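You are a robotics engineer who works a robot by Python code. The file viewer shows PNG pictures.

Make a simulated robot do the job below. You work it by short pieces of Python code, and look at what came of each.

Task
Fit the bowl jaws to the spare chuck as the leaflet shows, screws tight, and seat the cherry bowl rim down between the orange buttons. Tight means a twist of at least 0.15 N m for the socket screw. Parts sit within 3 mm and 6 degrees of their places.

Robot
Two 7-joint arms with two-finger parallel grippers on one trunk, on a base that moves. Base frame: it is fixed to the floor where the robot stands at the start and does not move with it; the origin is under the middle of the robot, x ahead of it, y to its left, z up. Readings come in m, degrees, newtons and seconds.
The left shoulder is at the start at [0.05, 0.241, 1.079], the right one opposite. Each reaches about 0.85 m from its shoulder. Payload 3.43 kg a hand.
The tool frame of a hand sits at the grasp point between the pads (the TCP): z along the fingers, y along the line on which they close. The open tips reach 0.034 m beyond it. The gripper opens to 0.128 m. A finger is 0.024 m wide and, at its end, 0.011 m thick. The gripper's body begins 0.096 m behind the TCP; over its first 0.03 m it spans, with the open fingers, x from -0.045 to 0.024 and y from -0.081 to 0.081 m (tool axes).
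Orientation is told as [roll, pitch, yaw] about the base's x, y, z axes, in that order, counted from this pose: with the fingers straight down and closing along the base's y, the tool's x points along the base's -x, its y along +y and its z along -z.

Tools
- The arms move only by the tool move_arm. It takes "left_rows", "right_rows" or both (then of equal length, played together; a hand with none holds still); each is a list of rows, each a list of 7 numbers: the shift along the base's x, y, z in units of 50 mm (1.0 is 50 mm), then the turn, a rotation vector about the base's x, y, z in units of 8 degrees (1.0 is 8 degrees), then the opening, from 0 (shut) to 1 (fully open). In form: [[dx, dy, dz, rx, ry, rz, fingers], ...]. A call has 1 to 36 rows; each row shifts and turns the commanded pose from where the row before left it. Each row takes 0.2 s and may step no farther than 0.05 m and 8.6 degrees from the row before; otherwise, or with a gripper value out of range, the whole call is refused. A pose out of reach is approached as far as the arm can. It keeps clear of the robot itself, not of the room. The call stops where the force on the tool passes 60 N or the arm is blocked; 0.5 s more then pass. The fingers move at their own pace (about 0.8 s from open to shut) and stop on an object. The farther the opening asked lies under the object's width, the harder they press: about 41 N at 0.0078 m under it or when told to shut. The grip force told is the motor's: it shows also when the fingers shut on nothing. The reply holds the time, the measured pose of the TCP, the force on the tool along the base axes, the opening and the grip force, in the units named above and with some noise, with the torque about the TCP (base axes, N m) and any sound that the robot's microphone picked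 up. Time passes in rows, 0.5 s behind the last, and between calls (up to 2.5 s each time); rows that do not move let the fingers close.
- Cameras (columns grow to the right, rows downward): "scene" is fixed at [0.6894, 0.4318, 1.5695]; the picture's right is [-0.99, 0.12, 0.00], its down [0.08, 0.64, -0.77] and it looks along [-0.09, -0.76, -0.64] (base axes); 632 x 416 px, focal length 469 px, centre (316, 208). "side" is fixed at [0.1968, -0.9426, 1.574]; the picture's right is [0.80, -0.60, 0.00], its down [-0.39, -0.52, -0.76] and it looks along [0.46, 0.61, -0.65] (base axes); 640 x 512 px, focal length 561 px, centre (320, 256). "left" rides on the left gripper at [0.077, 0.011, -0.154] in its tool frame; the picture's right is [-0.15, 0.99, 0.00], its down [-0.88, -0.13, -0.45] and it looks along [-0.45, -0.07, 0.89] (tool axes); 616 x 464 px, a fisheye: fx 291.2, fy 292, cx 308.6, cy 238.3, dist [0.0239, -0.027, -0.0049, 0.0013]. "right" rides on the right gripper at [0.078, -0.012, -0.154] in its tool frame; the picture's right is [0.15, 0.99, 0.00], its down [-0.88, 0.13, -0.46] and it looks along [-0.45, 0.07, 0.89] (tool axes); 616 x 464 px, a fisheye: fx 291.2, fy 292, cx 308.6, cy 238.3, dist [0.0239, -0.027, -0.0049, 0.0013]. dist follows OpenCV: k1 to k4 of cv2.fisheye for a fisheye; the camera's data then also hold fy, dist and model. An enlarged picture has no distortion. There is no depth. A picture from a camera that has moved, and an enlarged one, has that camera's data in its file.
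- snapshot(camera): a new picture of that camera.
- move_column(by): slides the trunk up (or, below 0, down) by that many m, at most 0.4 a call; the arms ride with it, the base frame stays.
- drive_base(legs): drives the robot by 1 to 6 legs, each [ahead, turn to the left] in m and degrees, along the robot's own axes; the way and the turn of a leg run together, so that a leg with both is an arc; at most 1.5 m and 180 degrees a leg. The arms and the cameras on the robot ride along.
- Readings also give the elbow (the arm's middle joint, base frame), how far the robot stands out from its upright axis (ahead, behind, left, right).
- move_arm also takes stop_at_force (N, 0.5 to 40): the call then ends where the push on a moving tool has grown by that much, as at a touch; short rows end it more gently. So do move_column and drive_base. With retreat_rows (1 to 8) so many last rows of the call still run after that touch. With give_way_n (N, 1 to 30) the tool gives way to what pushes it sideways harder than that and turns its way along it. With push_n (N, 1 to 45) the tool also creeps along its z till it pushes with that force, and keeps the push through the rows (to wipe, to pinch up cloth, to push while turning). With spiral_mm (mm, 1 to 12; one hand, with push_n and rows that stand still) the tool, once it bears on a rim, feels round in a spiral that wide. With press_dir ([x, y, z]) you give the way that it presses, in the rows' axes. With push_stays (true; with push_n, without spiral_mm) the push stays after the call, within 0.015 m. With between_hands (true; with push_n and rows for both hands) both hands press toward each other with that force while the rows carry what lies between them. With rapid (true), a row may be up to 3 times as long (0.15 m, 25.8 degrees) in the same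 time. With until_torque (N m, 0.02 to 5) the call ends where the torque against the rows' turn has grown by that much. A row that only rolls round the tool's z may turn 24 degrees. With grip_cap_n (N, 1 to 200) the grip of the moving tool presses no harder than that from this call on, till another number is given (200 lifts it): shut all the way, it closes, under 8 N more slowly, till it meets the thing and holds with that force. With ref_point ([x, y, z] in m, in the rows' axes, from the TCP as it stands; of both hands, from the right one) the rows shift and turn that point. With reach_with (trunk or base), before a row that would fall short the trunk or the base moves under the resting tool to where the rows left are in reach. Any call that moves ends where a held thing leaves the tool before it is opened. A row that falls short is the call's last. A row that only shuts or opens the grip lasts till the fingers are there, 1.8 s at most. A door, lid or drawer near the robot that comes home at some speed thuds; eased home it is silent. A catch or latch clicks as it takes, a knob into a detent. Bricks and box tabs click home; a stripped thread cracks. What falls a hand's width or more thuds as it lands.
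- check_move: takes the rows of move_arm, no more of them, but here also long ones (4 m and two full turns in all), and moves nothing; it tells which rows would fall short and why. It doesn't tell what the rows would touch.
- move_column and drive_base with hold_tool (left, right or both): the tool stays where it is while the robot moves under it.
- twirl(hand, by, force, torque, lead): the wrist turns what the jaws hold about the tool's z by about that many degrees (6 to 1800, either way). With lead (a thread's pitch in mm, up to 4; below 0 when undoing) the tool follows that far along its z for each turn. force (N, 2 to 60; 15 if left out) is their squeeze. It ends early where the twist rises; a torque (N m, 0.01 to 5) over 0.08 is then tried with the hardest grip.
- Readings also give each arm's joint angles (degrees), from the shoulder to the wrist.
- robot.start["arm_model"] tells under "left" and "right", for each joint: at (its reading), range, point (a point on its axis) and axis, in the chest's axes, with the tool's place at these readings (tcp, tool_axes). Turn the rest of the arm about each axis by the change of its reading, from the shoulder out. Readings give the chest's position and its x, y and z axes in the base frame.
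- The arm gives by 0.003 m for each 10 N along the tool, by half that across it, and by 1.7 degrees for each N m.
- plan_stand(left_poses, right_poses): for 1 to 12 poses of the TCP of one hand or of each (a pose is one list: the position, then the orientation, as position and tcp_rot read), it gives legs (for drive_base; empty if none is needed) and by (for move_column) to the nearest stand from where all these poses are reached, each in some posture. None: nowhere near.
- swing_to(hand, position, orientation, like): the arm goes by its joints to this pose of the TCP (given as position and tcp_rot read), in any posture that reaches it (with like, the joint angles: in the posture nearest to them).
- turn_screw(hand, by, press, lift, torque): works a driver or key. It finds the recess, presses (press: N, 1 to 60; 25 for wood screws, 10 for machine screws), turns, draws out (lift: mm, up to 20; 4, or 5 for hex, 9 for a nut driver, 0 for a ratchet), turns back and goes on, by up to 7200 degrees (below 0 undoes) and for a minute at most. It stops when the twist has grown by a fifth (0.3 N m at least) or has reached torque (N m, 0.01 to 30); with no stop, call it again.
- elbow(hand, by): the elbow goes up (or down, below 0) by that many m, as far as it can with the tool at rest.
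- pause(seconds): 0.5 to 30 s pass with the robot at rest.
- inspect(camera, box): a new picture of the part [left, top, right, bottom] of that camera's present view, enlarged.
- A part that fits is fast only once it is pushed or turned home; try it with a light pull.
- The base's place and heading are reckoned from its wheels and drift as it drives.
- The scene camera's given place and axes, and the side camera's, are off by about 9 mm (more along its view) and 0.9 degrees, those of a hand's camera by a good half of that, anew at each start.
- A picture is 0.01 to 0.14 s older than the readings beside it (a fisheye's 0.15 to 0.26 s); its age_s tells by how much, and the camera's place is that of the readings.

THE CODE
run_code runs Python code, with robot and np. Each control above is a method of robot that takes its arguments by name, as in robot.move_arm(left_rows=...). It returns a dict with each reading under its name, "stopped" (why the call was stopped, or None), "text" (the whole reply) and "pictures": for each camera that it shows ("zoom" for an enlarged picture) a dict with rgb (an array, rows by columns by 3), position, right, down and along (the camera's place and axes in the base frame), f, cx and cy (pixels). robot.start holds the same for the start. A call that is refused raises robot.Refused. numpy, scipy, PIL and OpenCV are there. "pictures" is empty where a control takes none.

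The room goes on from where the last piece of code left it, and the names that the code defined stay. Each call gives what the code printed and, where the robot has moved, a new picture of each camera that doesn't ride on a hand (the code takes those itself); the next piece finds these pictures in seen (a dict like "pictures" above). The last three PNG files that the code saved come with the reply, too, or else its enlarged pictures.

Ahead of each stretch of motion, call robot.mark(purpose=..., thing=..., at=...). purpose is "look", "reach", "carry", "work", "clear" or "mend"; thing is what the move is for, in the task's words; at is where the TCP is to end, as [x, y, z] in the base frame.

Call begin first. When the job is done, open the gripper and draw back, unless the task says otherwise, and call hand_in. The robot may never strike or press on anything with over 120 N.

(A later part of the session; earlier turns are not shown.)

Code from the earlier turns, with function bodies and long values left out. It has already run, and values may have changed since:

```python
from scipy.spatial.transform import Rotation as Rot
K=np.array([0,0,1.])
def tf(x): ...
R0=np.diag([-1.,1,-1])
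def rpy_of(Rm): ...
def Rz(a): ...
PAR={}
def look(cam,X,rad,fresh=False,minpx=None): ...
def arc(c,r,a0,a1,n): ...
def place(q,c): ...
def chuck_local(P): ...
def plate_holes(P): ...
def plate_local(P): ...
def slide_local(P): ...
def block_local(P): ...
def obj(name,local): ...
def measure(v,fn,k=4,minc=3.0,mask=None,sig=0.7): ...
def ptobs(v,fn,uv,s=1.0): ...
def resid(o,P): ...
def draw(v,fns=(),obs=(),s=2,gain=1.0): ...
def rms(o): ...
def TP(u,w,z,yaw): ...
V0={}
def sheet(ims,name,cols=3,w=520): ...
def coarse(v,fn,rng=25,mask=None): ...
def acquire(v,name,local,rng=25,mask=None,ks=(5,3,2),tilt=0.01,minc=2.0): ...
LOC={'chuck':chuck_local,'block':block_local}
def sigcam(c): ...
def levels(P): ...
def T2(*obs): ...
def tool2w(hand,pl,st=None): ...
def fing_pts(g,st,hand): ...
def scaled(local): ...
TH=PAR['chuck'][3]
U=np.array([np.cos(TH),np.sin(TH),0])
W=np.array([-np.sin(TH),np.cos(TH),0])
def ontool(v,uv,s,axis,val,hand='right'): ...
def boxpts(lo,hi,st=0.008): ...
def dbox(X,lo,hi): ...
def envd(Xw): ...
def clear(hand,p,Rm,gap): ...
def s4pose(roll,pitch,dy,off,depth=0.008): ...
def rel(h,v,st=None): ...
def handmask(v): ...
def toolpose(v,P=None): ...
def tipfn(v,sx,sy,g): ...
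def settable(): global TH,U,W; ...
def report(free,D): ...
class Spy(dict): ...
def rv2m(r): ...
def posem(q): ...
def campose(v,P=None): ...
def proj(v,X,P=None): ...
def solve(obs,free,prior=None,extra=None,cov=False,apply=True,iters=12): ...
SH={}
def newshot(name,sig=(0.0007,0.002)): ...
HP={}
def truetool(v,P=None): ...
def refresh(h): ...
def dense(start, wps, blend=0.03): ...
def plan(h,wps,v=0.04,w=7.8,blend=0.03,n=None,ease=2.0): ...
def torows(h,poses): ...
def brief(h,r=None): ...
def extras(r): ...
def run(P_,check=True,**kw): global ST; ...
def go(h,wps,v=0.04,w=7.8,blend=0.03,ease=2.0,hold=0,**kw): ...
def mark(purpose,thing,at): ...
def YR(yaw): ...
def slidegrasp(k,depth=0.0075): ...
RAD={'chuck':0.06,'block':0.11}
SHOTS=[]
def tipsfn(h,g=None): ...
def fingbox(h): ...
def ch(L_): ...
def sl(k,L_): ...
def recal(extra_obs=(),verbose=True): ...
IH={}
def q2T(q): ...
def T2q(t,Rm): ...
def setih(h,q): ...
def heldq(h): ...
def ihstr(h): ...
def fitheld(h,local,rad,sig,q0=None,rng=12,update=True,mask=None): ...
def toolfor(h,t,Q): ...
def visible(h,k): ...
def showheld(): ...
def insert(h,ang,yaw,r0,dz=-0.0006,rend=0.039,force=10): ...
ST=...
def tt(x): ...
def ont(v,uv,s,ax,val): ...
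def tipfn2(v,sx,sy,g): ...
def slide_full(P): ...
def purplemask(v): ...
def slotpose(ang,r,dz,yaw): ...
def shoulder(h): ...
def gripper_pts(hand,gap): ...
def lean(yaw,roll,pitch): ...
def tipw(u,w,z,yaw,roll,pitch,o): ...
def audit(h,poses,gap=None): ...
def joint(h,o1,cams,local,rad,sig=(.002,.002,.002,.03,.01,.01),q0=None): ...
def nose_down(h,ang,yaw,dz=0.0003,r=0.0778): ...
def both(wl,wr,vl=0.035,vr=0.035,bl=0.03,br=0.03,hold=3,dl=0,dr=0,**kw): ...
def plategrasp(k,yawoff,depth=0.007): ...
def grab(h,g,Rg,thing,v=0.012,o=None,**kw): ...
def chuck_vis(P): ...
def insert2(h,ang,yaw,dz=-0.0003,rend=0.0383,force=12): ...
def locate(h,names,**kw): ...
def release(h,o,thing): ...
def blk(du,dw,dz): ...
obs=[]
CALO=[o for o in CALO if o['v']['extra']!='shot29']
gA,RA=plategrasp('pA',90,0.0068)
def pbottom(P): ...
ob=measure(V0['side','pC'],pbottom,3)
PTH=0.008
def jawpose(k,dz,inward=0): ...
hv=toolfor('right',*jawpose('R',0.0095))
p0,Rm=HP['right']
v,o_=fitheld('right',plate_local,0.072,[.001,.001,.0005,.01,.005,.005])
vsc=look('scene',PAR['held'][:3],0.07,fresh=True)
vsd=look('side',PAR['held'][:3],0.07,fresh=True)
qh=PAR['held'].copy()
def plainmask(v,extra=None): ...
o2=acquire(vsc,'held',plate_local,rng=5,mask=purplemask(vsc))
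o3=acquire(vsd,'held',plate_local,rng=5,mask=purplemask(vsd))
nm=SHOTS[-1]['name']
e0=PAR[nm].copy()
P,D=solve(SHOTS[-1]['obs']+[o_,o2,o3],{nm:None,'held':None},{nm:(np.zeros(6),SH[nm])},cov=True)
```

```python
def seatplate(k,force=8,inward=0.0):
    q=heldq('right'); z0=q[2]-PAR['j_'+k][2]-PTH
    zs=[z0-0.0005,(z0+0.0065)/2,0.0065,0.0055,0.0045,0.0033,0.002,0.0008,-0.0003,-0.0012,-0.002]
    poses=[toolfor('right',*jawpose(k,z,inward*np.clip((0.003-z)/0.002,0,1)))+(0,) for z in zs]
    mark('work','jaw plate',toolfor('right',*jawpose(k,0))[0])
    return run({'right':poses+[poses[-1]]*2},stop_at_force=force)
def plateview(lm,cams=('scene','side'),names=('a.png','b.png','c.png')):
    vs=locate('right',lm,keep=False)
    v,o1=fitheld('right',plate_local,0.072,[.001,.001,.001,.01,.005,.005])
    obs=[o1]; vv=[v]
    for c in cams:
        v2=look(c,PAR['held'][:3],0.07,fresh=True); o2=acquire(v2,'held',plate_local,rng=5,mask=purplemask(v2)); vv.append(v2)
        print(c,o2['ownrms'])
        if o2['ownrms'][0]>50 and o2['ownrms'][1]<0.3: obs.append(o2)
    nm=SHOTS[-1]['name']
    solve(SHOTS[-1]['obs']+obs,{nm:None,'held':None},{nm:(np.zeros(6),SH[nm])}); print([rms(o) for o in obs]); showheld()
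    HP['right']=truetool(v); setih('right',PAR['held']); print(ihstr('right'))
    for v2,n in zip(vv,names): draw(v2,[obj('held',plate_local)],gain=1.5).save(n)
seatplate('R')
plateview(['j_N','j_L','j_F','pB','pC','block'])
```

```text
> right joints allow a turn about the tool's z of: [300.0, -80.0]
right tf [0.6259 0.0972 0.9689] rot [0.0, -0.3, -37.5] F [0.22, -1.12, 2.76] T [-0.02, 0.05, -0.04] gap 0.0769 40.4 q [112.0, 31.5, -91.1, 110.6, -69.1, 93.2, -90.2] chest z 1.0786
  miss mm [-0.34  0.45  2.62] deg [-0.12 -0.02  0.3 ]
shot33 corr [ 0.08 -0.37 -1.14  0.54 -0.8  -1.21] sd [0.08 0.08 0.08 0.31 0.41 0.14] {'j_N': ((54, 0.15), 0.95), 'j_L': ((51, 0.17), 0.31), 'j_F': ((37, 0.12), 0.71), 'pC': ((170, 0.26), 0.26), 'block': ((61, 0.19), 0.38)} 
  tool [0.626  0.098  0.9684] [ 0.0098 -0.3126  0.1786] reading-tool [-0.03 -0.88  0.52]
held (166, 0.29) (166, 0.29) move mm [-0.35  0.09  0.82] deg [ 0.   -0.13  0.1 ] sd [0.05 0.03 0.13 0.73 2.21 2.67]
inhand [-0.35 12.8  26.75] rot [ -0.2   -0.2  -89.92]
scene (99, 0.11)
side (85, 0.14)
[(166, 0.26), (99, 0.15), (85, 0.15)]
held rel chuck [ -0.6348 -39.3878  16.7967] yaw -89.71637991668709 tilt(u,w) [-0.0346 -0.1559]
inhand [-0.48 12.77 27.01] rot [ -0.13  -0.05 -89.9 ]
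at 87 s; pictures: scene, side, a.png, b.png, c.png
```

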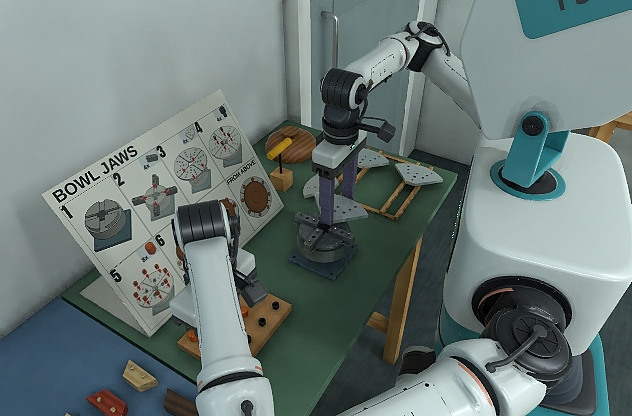

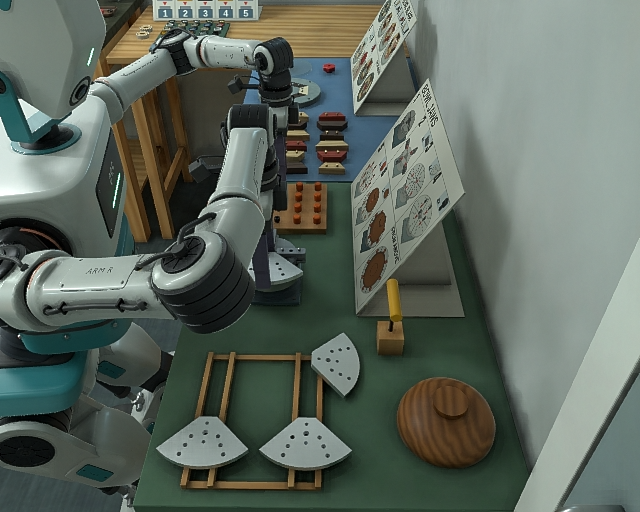

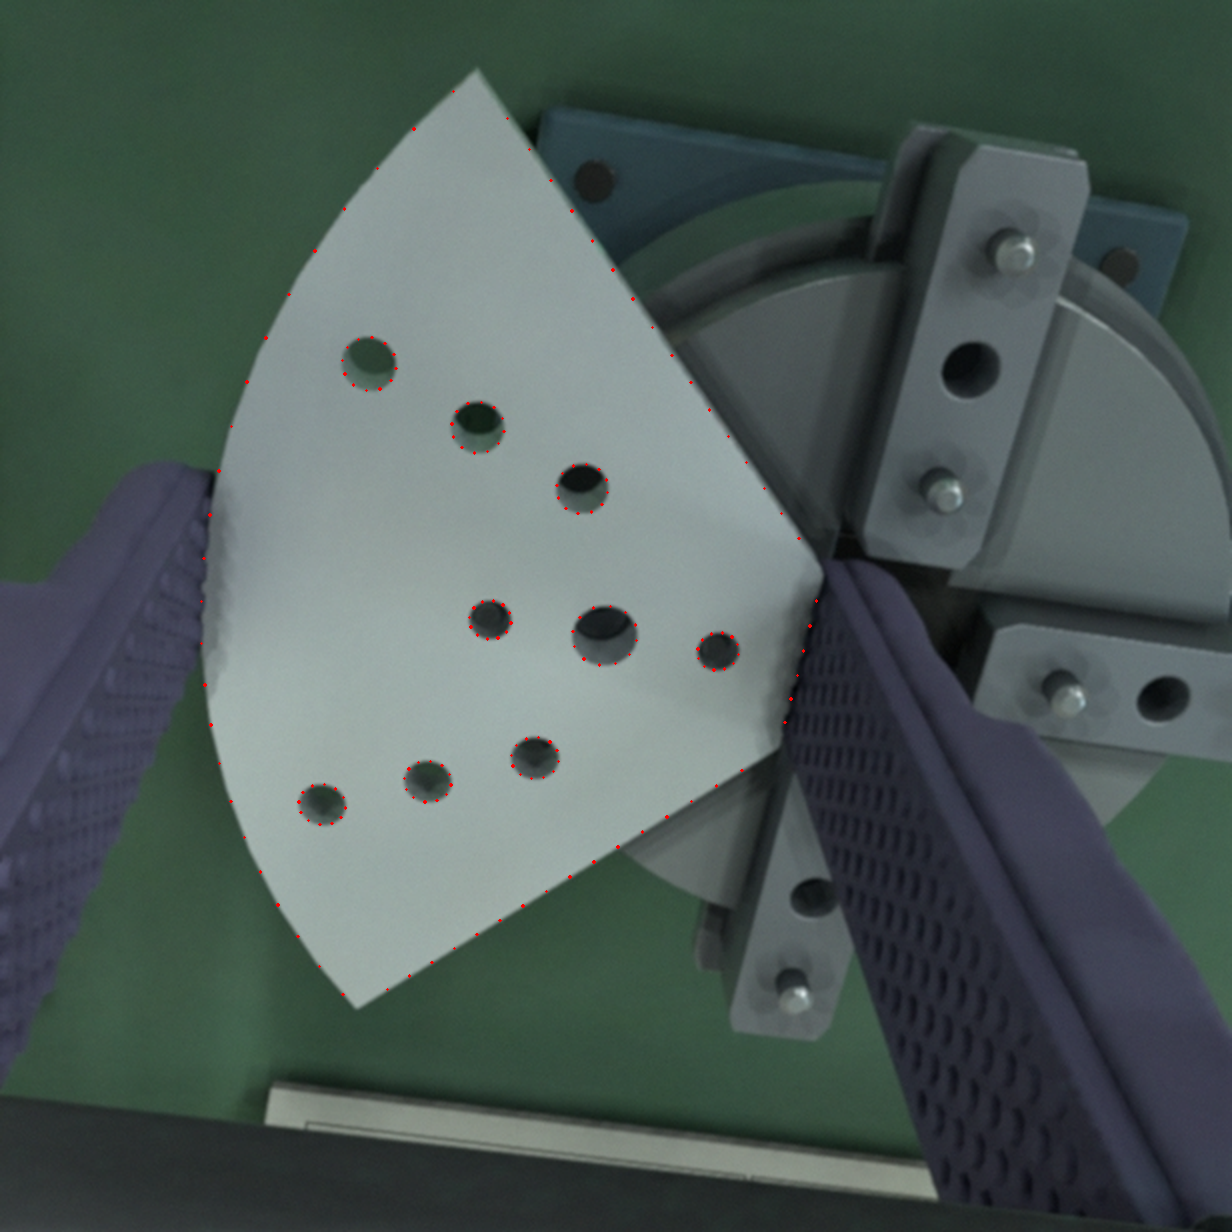

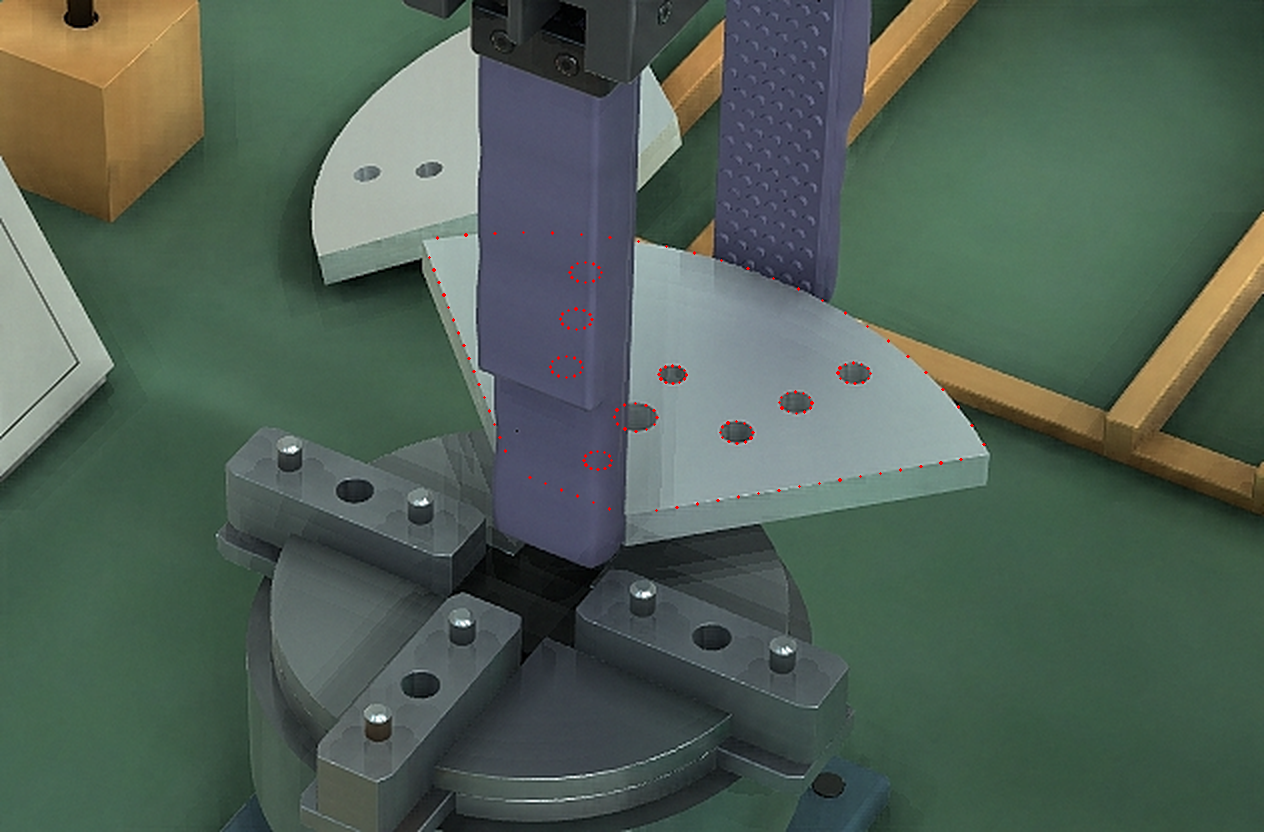

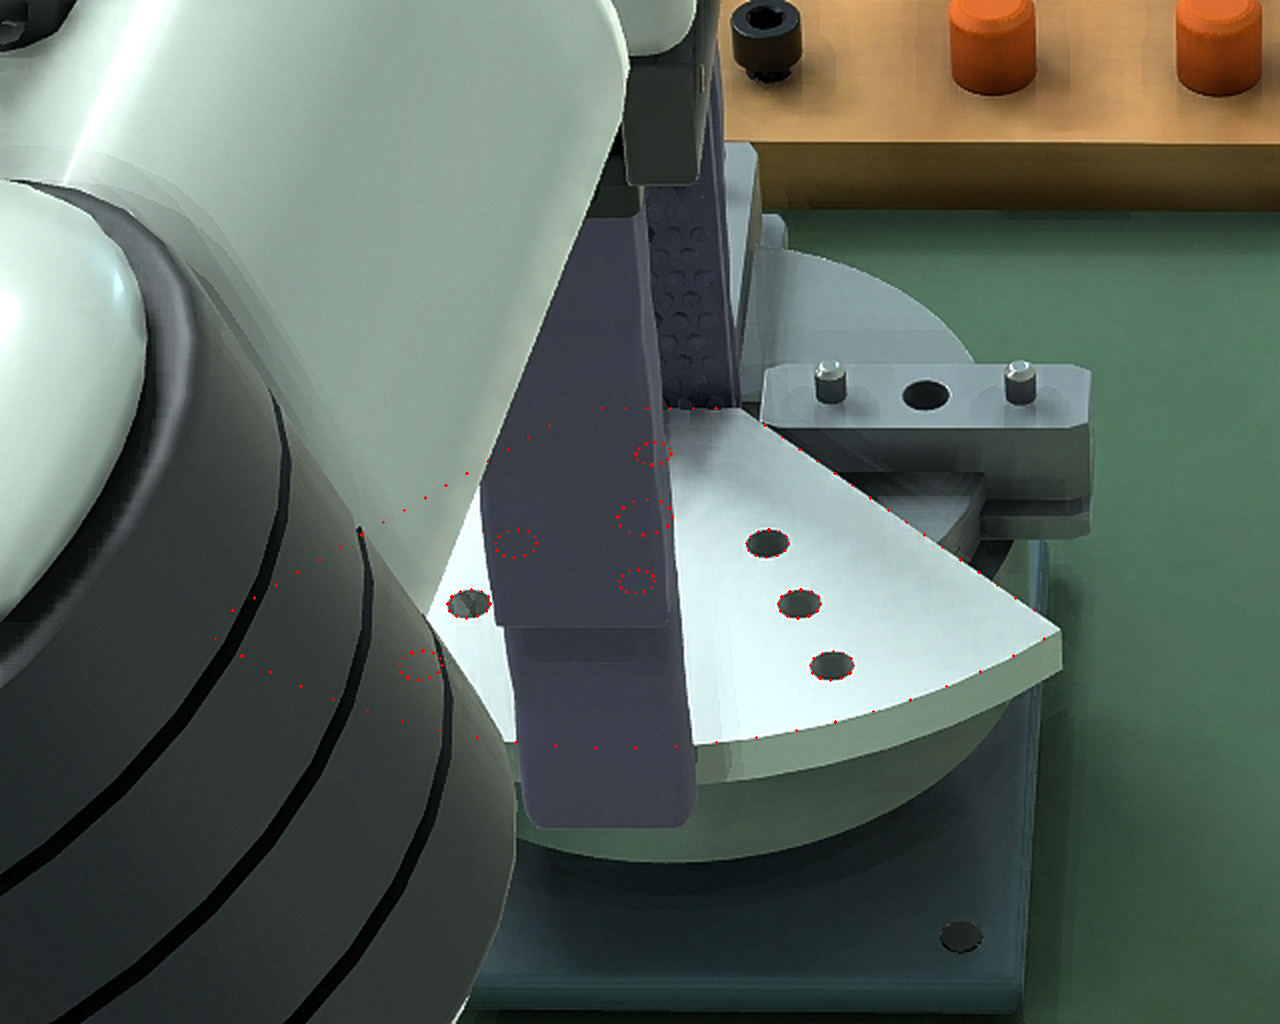

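```python
PAR['q_R']=PAR['held'].copy(); LOC['q_R']=plate_local; RAD['q_R']=0.072
def letgo(h,o,thing,back):
    p,Rm=HP[h]; mark('clear',thing,p); run({h:[(p+back,Rm,0),(p+back,Rm,o)]},check=False)
def settle(t=0.5):
    global ST
    ST=robot.pause(seconds=t)
letgo('right',0.69,'jaw plate',K*0.0016)
gB,RB=plategrasp('pB',90,0.0068); p0,Rm=HP['right']
mark('reach','second jaw plate',gB)
go('right',[(p0+K*0.03,Rm,0.70),(gB+K*0.065+W*0.04,RB,0.75),(gB+K*0.026,RB,0.75)],v=0.04,blend=[0.025,0.04],ease=2.5,hold=4)
vs=locate('right',['pB','pC','q_R'],keep=False)
gB,RB=plategrasp('pB',90,0.0068)
grab('right',gB,RB,'second jaw plate')
vs=locate('right',['pC','q_R'],keep=False)
v,o_=fitheld('right',plate_local,0.072,[.002,.002,.001,.03,.01,.01],q0=PAR['pB'])
draw(v,[obj('held',plate_local),tipsfn('right')],gain=1.5).save('a.png')
vsc=look('scene',PAR['q_R'][:3],0.07,fresh=True); o2=acquire(vsc,'q_R',plate_local,rng=5); vsd=look('side',PAR['q_R'][:3],0.07,fresh=True); o3=acquire(vsd,'q_R',plate_local,rng=5)
print(o2['ownrms'],rms(o2),o3['ownrms'],rms(o3))
```

```text
> right joints allow a turn about the tool's z of: [300.0, -80.0]
right tf [0.6258 0.0973 0.9688] rot [0.0, -0.3, -37.5] F [0.3, 0.6, 0.1] T [0.03, -0.02, -0.04] gap 0.088 0.0 q [112.0, 31.5, -91.1, 110.6, -69.1, 93.2, -90.2] chest z 1.0786
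  miss mm [-0.43  0.22 -0.67] deg [-0.04  0.05  0.08]
  > right joints allow a turn about the tool's z of: [300.0, -40.0]
right tf [ 0.5598 -0.1948  0.9232] rot [0.1, 0.2, -38.0] F [0.07, -0.22, -0.13] T [-0.04, 0.01, -0.01] gap 0.095 0.1 q [109.5, 96.2, -89.0, 136.8, -76.0, 105.4, -126.8] chest z 1.0781
  miss mm [ 1.61 -1.29 -0.85] deg [ 0.12  0.12 -0.13]
shot34 corr [-0.37  0.16 -0.8   1.53 -1.98  0.04] sd [0.4  0.38 0.23 1.82 1.95 0.72] {'pB': ((159, 0.36), 0.38)} 
  tool [ 0.5614 -0.1939  0.921 ] [ 0.1563  0.1322 -0.1573] reading-tool [-1.65 -0.95  2.16]
  > right joints allow a turn about the tool's z of: [300.0, -40.0]
right tf [ 0.559  -0.1944  0.8984] rot [0.1, 0.4, -37.4] F [0.1, -0.12, 0.12] T [-0.06, -0.02, 0.0] gap 0.077 40.8 q [106.3, 97.7, -91.5, 138.5, -80.1, 101.4, -127.9] chest z 1.0781
  miss mm [-1.37  0.59  1.05] deg [0.15 0.19 0.29]
no landmarks
held (150, 0.45) (150, 0.45) move mm [-0.95  0.4   1.15] deg [ 0.43 -0.22  0.48] sd [0.05 0.04 0.15 0.77 2.7  3.17]
inhand [-0.59 12.81 27.09] rot [  0.    -0.47 -89.86]
(170, 0.09) (170, 0.19) (170, 0.12) (170, 0.24)
at 94 s; pictures: scene, side, a.png
```

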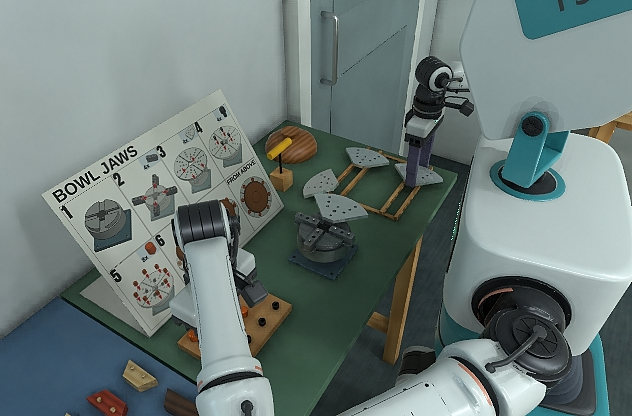

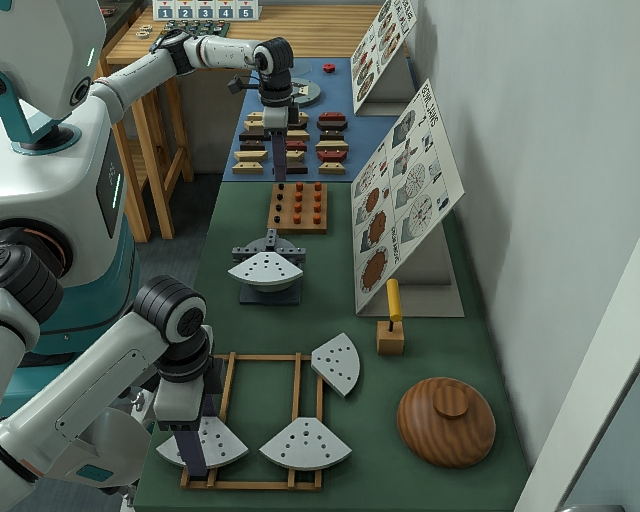

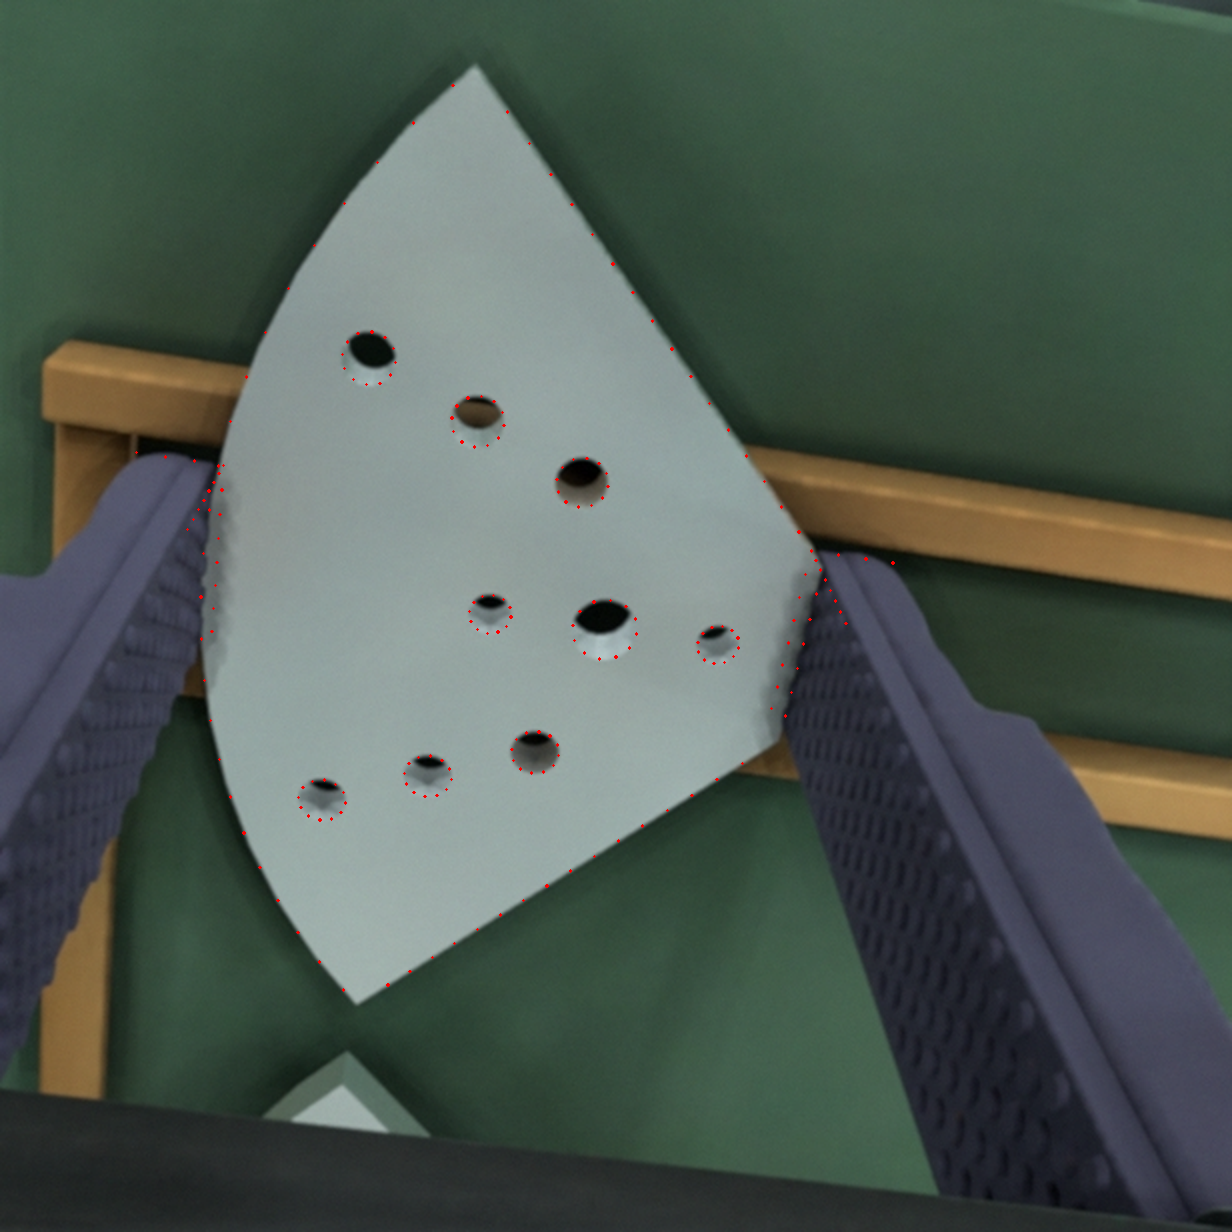

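```python
solve([o2,o3],{'q_R':None}); print(tf(PAR['q_R'][:3]-PAR['chuck'][:3])*1000,np.degrees(PAR['q_R'][3]-TH),np.degrees(PAR['q_R'][4:]))
IH['right']=(IH['right'][0],R0@Rot.from_euler('xyz',[-0.1,-0.3,-89.88],degrees=True).as_matrix())
def carryplate(k,thing,via=None):
    hv=toolfor('right',*jawpose(k,0.0105)); p0,Rm=HP['right']; d=hv[0]-p0; d[2]=0; d/=np.linalg.norm(d)
    mark('carry',thing,toolfor('right',*jawpose(k,0))[0])
    wps=[(np.r_[p0[:2],hv[0][2]+0.005]+d*0.01,Rm,0)]+(via or [])+[(hv[0]+K*0.02-d*0.008,hv[1],0),(hv[0],hv[1],0)]
    go('right',wps,v=0.035,blend=[0.05]+[0.05]*len(via or [])+[0.02],ease=2.5,hold=5)
carryplate('N','second jaw plate')
plateview(['q_R','j_L','j_F','pC','pD','block'])
```

```text
[ -0.5749 -39.4334  16.8099] -89.69825902685002 [ 0.0409 -0.0012]
  > right joints allow a turn about the tool's z of: [210.0, -190.0]
right tf [0.5748 0.1504 0.9795] rot [0.3, -0.4, -127.7] F [-0.04, 0.02, -1.21] T [0.02, -0.01, 0.01] gap 0.077 41.2 q [122.4, 20.6, -97.3, 110.7, -60.3, 84.5, 7.2] chest z 1.0801
  miss mm [-0.03 -1.49  0.63] deg [-0.12  0.19  0.03]
shot36 corr [-0.01 -0.37  0.75  2.31 -2.45  0.47] sd [0.2  0.23 0.2  1.23 0.8  0.4 ] {'q_R': ((71, 0.14), 0.22), 'j_L': ((54, 0.17), 0.44), 'j_F': ((54, 0.1), 0.33)} 
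  tool [0.5747 0.1499 0.98  ] [  0.2499  -0.1184 -90.0235] reading-tool [ 0.06  0.54 -0.45]
held (164, 0.19) (164, 0.18) move mm [-0.02 -0.12 -0.19] deg [ 0.08 -0.18 -0.  ] sd [0.04 0.05 0.14 0.73 2.66 2.36]
inhand [-0.71 12.79 27.28] rot [  0.04  -0.19 -89.8 ]
scene (142, 0.1)
side (133, 0.1)
[(164, 0.24), (142, 0.1), (133, 0.08)]
held rel chuck [-39.5033  -1.2722  27.6658] yaw 180.16686277495333 tilt(u,w) [-0.6039 -0.2059]
inhand [-0.86 12.8  27.63] rot [  0.45  -0.04 -89.82]
at 98 s; pictures: scene, side, a.png, b.png, c.png
```

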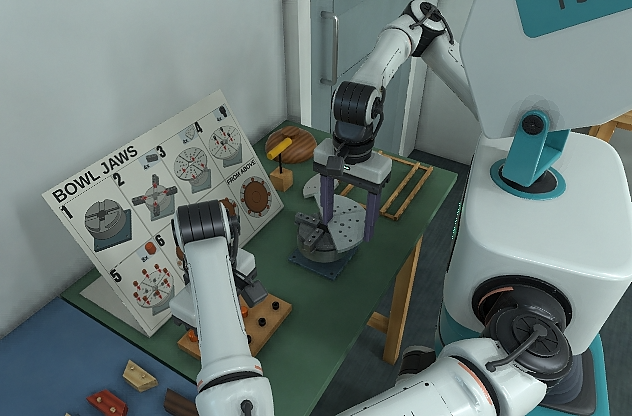

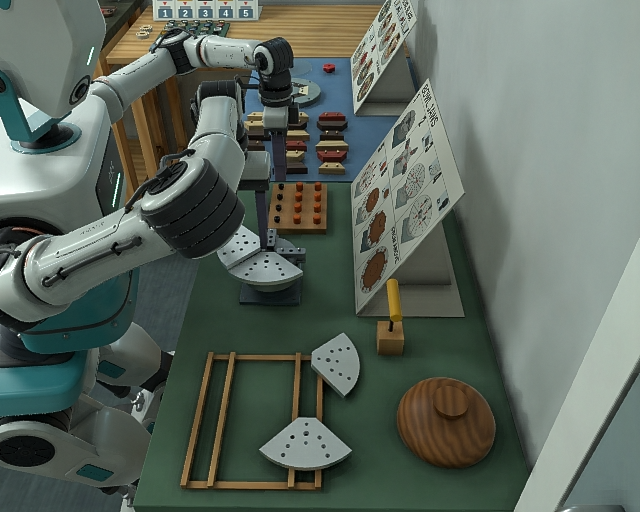

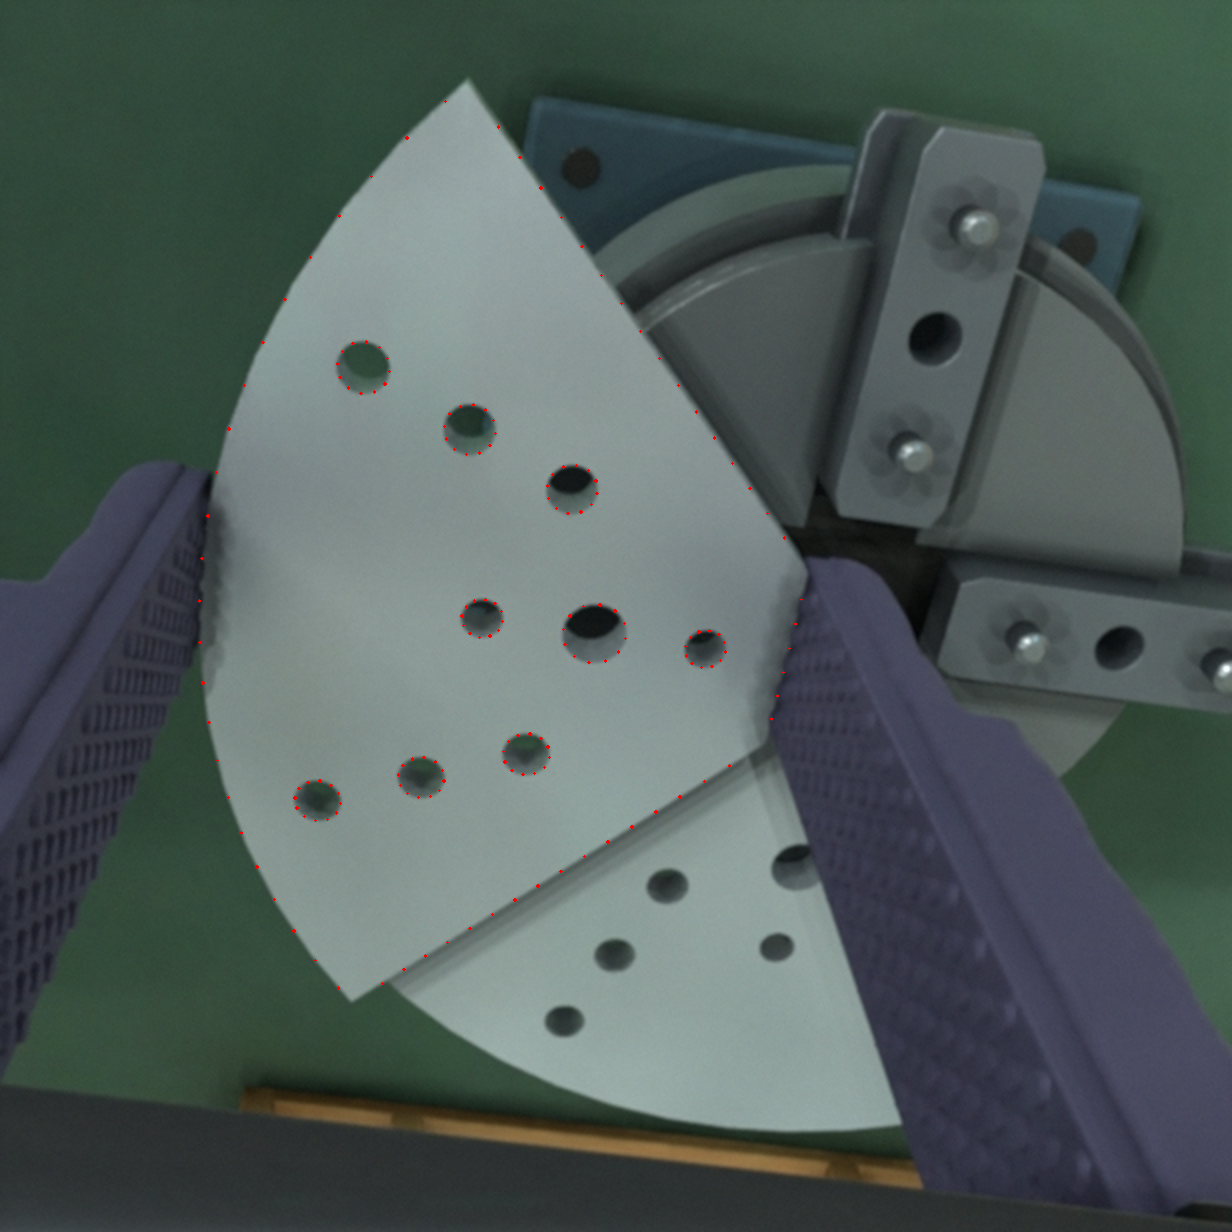

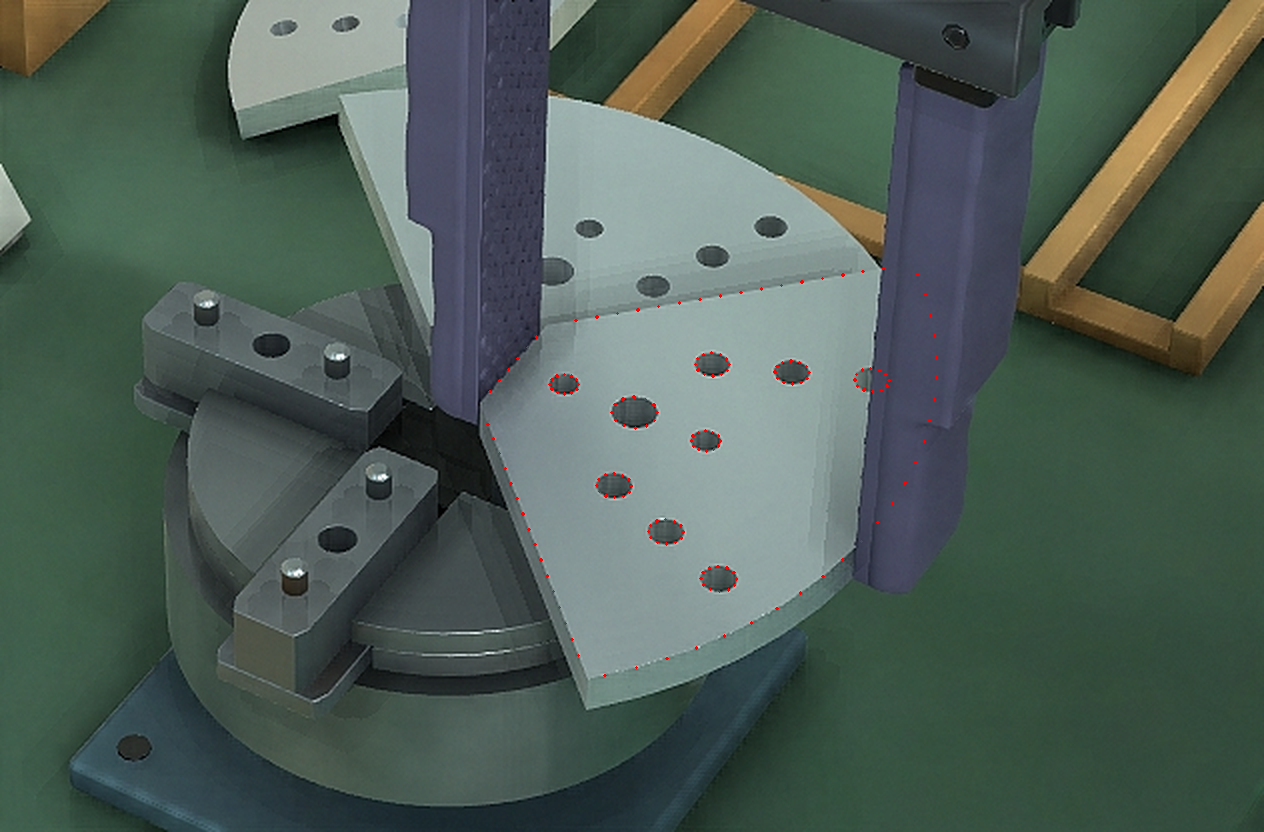

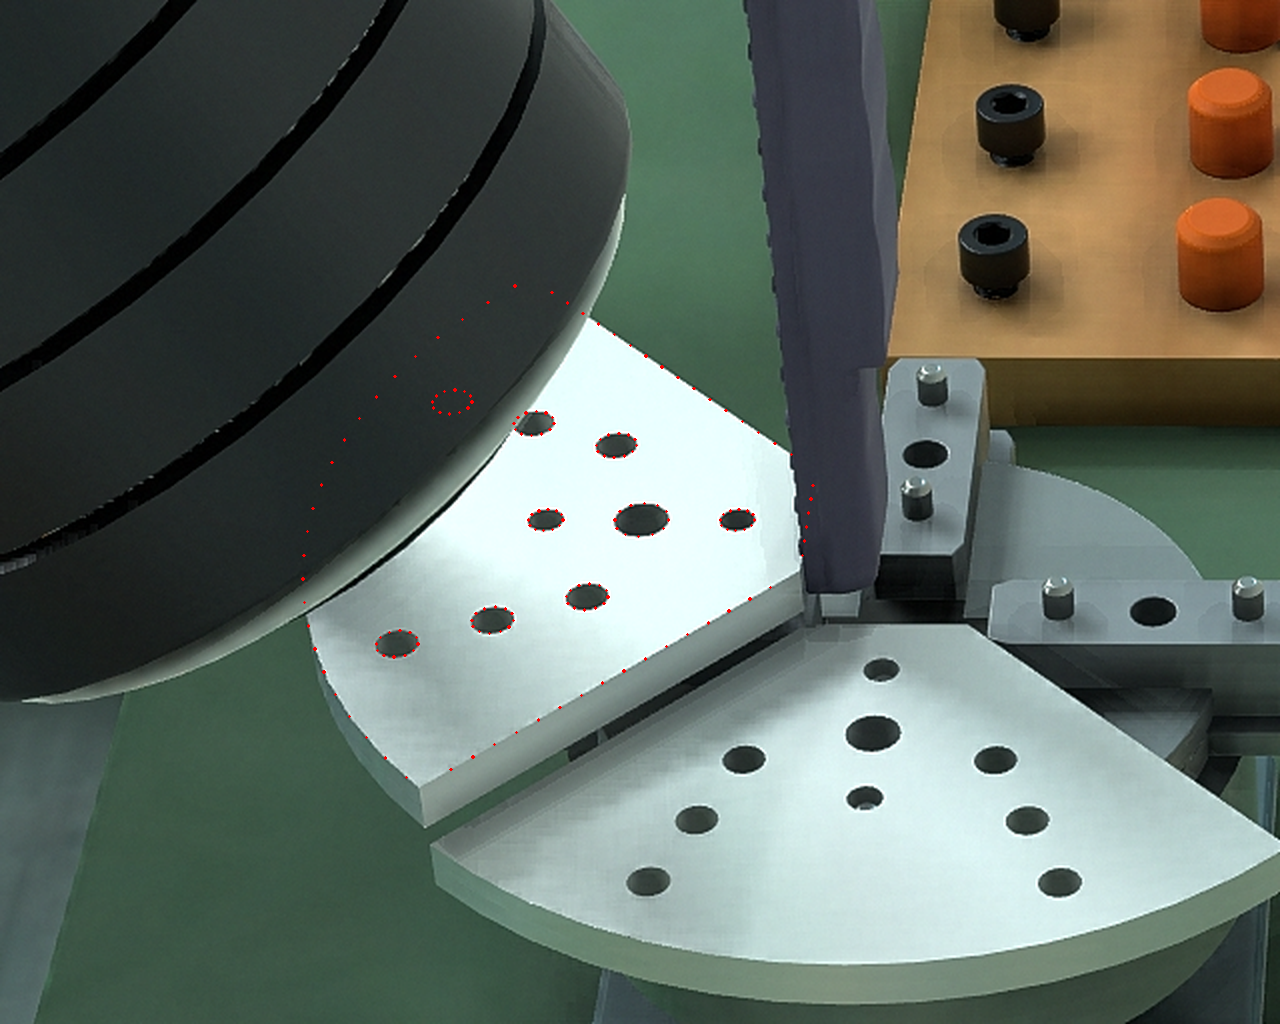

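```python
def seatplate(k,force=8):
    q=heldq('right'); z0=q[2]-PAR['j_'+k][2]-PTH
    zs=[z0-0.0004,z0-0.001,0.0088,0.0075,0.0062,0.005,0.0036,0.0022,0.0008,-0.0003,-0.0012,-0.002]
    poses=[toolfor('right',*jawpose(k,z))+(0,) for z in zs]
    mark('work','jaw plate',toolfor('right',*jawpose(k,0))[0])
    return run({'right':poses+[poses[-1]]*3},stop_at_force=force)
seatplate('N')
plateview(['q_R','j_L','j_F','pC','pD','block'],names=('a.png','b.png'))
```

```text
> right joints allow a turn about the tool's z of: [210.0, -190.0]
  > stopped in row 13 (right hand): the force on the tool changed by as much as was asked; the commanded pose now lies on the row's line, as far along as the tool got
right tf [0.5744 0.1517 0.9691] rot [0.2, 0.1, -128.3] F [-0.2, -0.3, 0.8] T [0.0, 0.0, 0.01] gap 0.077 41.3 q [121.3, 20.5, -98.0, 111.5, -61.5, 83.0, 8.2] chest z 1.0801
shot37 corr [ 0.26 -0.15 -0.11  2.54 -3.26  1.27] sd [0.21 0.23 0.2  1.3  0.86 0.4 ] {'q_R': ((77, 0.19), 0.24), 'j_L': ((54, 0.2), 0.29), 'j_F': ((52, 0.16), 0.25)} 
  tool [0.5743 0.1516 0.9692] [  0.0771   0.2649 -90.5042] reading-tool [ 0.12  0.03 -0.14]
held (164, 0.17) (164, 0.18) move mm [-0.04  0.1   0.29] deg [ 0.02  0.17 -0.11] sd [0.04 0.05 0.14 0.72 2.66 2.34]
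inhand [-0.76 12.77 27.34] rot [  0.25  -0.06 -89.79]
scene (142, 0.09)
side (132, 0.1)
[(164, 0.21), (142, 0.09), (132, 0.1)]
held rel chuck [-39.9737   0.604   16.8582] yaw 179.67007458852694 tilt(u,w) [-0.1627  0.0548]
inhand [-0.83 12.79 27.55] rot [  0.31  -0.17 -89.81]
at 101 s; pictures: scene, side, a.png, b.png
```

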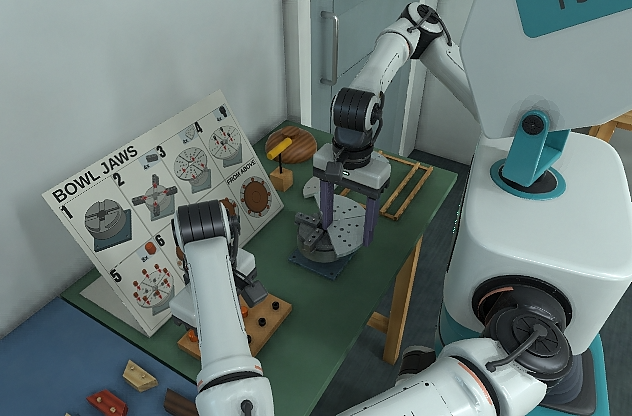

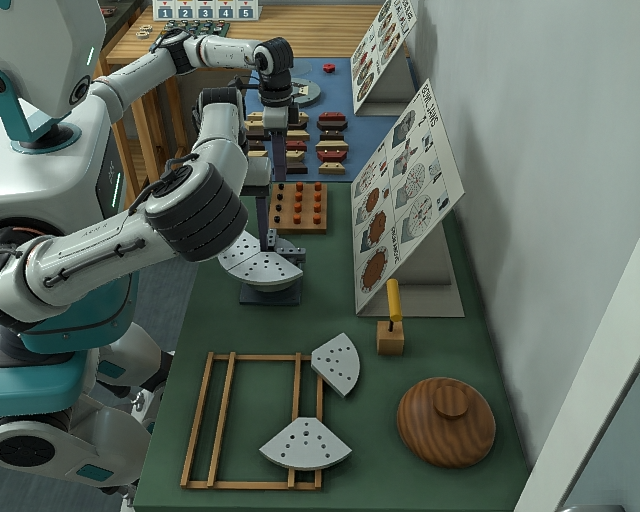

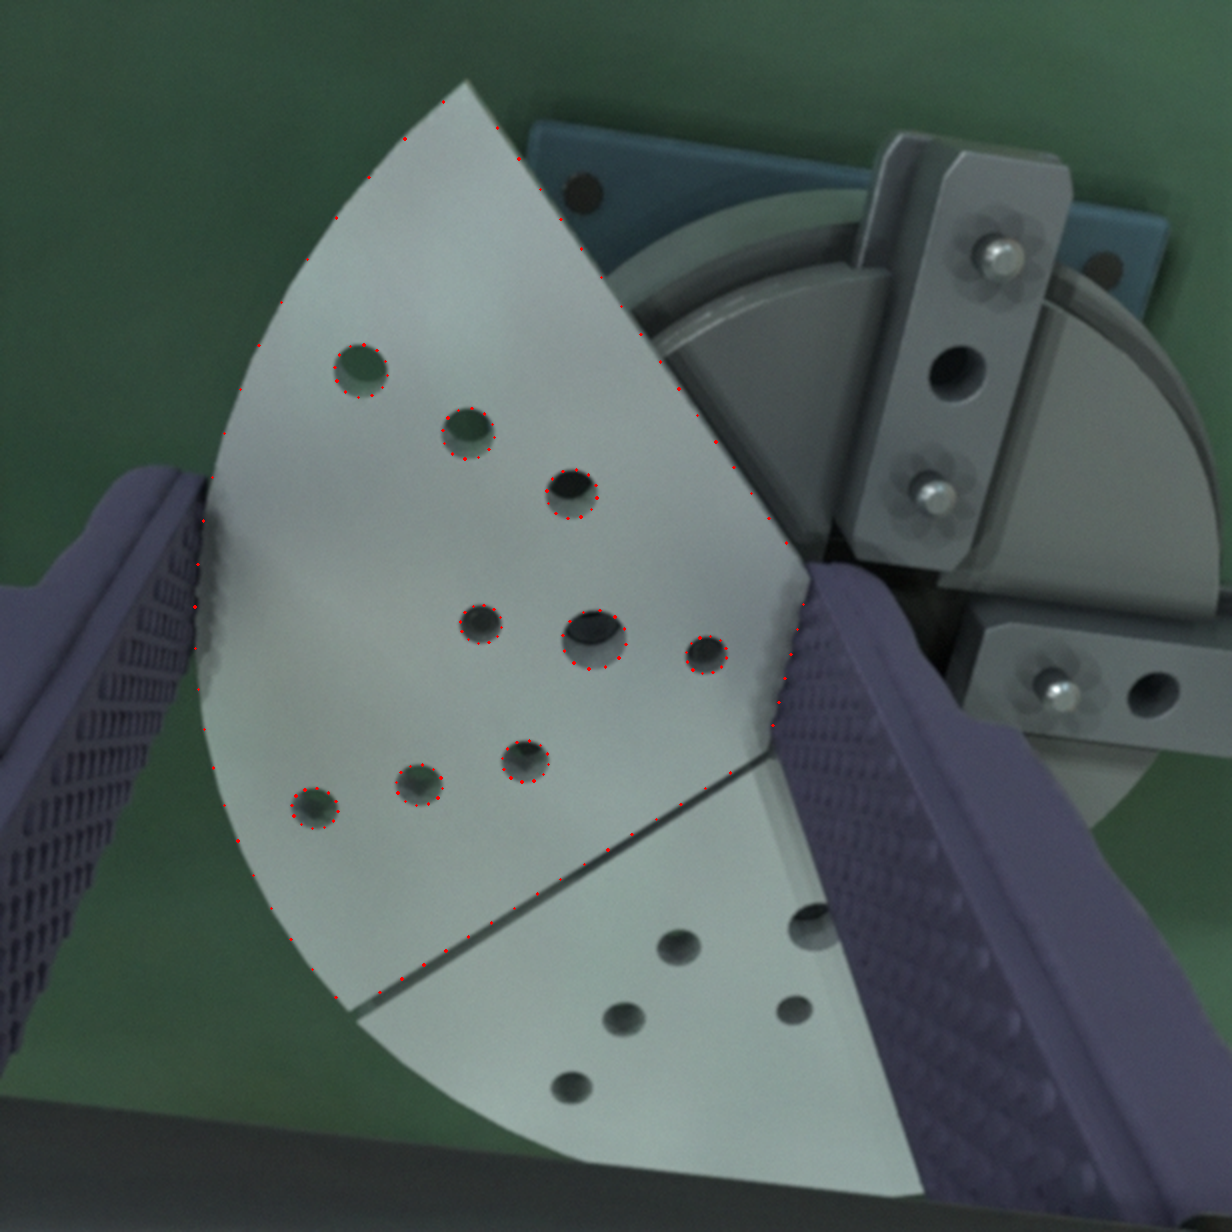

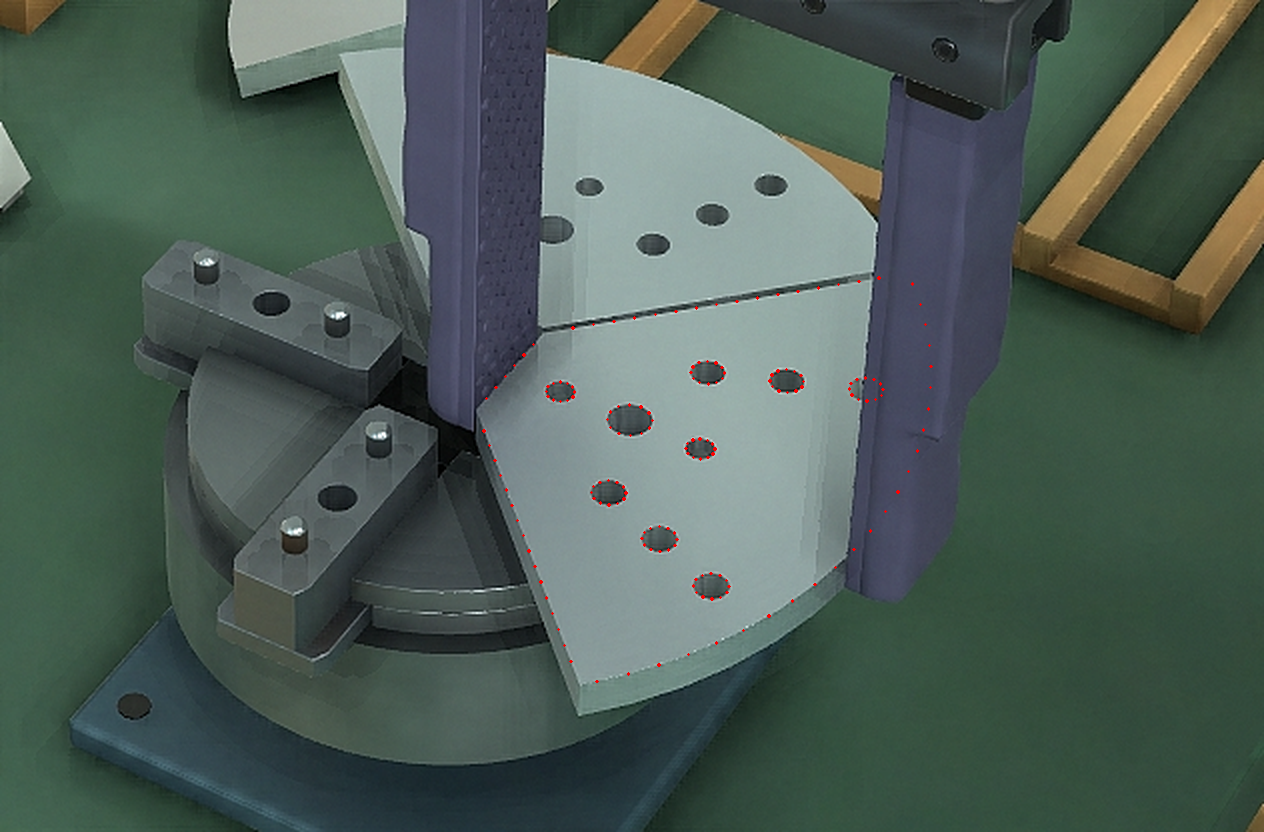

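```python
PAR['q_N']=PAR['held'].copy(); LOC['q_N']=plate_local; RAD['q_N']=0.072
release('right',0.69,'second jaw plate')
gC,RC=plategrasp('pC',-90,0.0068); p0,Rm=HP['right']; print(rpy_of(Rz(-np.degrees(TH))@RC))
mark('reach','third jaw plate',gC)
go('right',[(p0+K*0.035,Rm,0.70),(gC+K*0.075+W*0.04-U*0.01,Rz(8)@RC,0.75),(gC+K*0.026,RC,0.75)],v=0.04,blend=[0.025,0.04],ease=2.5,hold=4)
vs=locate('right',['pC','pD','q_R'],keep=False)
gC,RC=plategrasp('pC',-90,0.0068)
grab('right',gC,RC,'third jaw plate')
vs=locate('right',['pD','q_R'],keep=False)
v,o_=fitheld('right',plate_local,0.072,[.002,.002,.001,.03,.005,.005],q0=PAR['pC'])
draw(v,[obj('held',plate_local),tipsfn('right')],gain=1.5).save('a.png')
def refit(k,local=plate_local,rad=0.07,idx=None):
    obs=[]
    for c in('scene','side'):
        v=look(c,PAR[k][:3],rad,fresh=True); o=acquire(v,k,local,rng=5,mask=purplemask(v)); print(k,c,o['ownrms'],rms(o))
        if o['ownrms'][1]<0.3: obs.append(o)
    q0=PAR[k].copy()
    if obs: solve(obs,{k:idx},{k:(q0,np.array([.001,.001,.0003,.01,.003,.003]))})
    print(k,tf(PAR[k][:3]-PAR['chuck'][:3])*1000,np.degrees(PAR[k][3]-TH),np.degrees(PAR[k][4:]))
refit('q_N')
```

```text
> right joints allow a turn about the tool's z of: [210.0, -190.0]
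right tf [0.5743 0.1517 0.9691] rot [0.2, 0.1, -128.2] F [-0.2, -0.11, 0.12] T [0.04, 0.02, 0.02] gap 0.088 0.1 q [121.3, 20.5, -98.0, 111.5, -61.5, 83.0, 8.2] chest z 1.0801
  miss mm [-0.74 -0.69  0.63] deg [-0.02  0.14 -0.05]
[  0.       0.     179.9885]
  > right joints allow a turn about the tool's z of: [130.0, -210.0]
right tf [ 0.7033 -0.1922  0.9234] rot [0.2, -0.1, 142.1] F [0.01, -0.07, -0.17] T [-0.03, -0.04, -0.03] gap 0.0959 0.0 q [128.3, 73.5, -120.4, 107.4, -78.4, 93.5, 42.1] chest z 1.0805
  miss mm [0.19 1.01 0.09] deg [-0.24  0.05 -0.19]
shot38 corr [ 0.71 -0.3   0.04  0.68  0.96  0.45] sd [0.19 0.3  0.15 1.4  0.86 0.29] {'pC': ((170, 0.19), 0.27), 'pD': ((170, 0.31), 0.39)} 
  tool [ 0.7048 -0.1917  0.9227] [  0.2278   0.0412 179.8203] reading-tool [-1.57 -0.52  0.68]
  > right joints allow a turn about the tool's z of: [130.0, -210.0]
right tf [ 0.7037 -0.1937  0.8955] rot [-0.1, -0.2, 142.6] F [0.16, 0.08, 0.31] T [0.08, -0.01, -0.04] gap 0.0771 40.9 q [125.1, 74.7, -121.2, 108.4, -80.6, 90.1, 41.4] chest z 1.0805
  miss mm [-0.88 -0.63 -1.23] deg [ 0.16 -0.02  0.33]
shot39 corr [ 0.6   0.41 -0.68 -0.02 -0.79 -0.98] sd [0.38 0.37 0.43 1.99 1.95 1.35] {'pD': ((170, 0.5), 0.52)} 
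  tool [ 0.7035 -0.1927  0.8945] [  -0.1686   -0.0421 -179.7387] reading-tool [ 0.2  -0.98  0.97]
held (166, 0.26) (166, 0.26) move mm [-0.31  0.39 -0.84] deg [ 0.4  -0.17 -0.14] sd [0.05 0.03 0.14 0.77 2.79 2.15]
inhand [  0.33 -13.1   26.11] rot [ 0.25 -0.22 90.13]
q_N scene (170, 0.1) (170, 0.17)
q_N side (170, 0.09) (170, 0.21)
q_N [-39.9503   0.5715  16.8331] 179.6643334582876 [0.0316 0.0315]
at 108 s; pictures: scene, side, a.png
```

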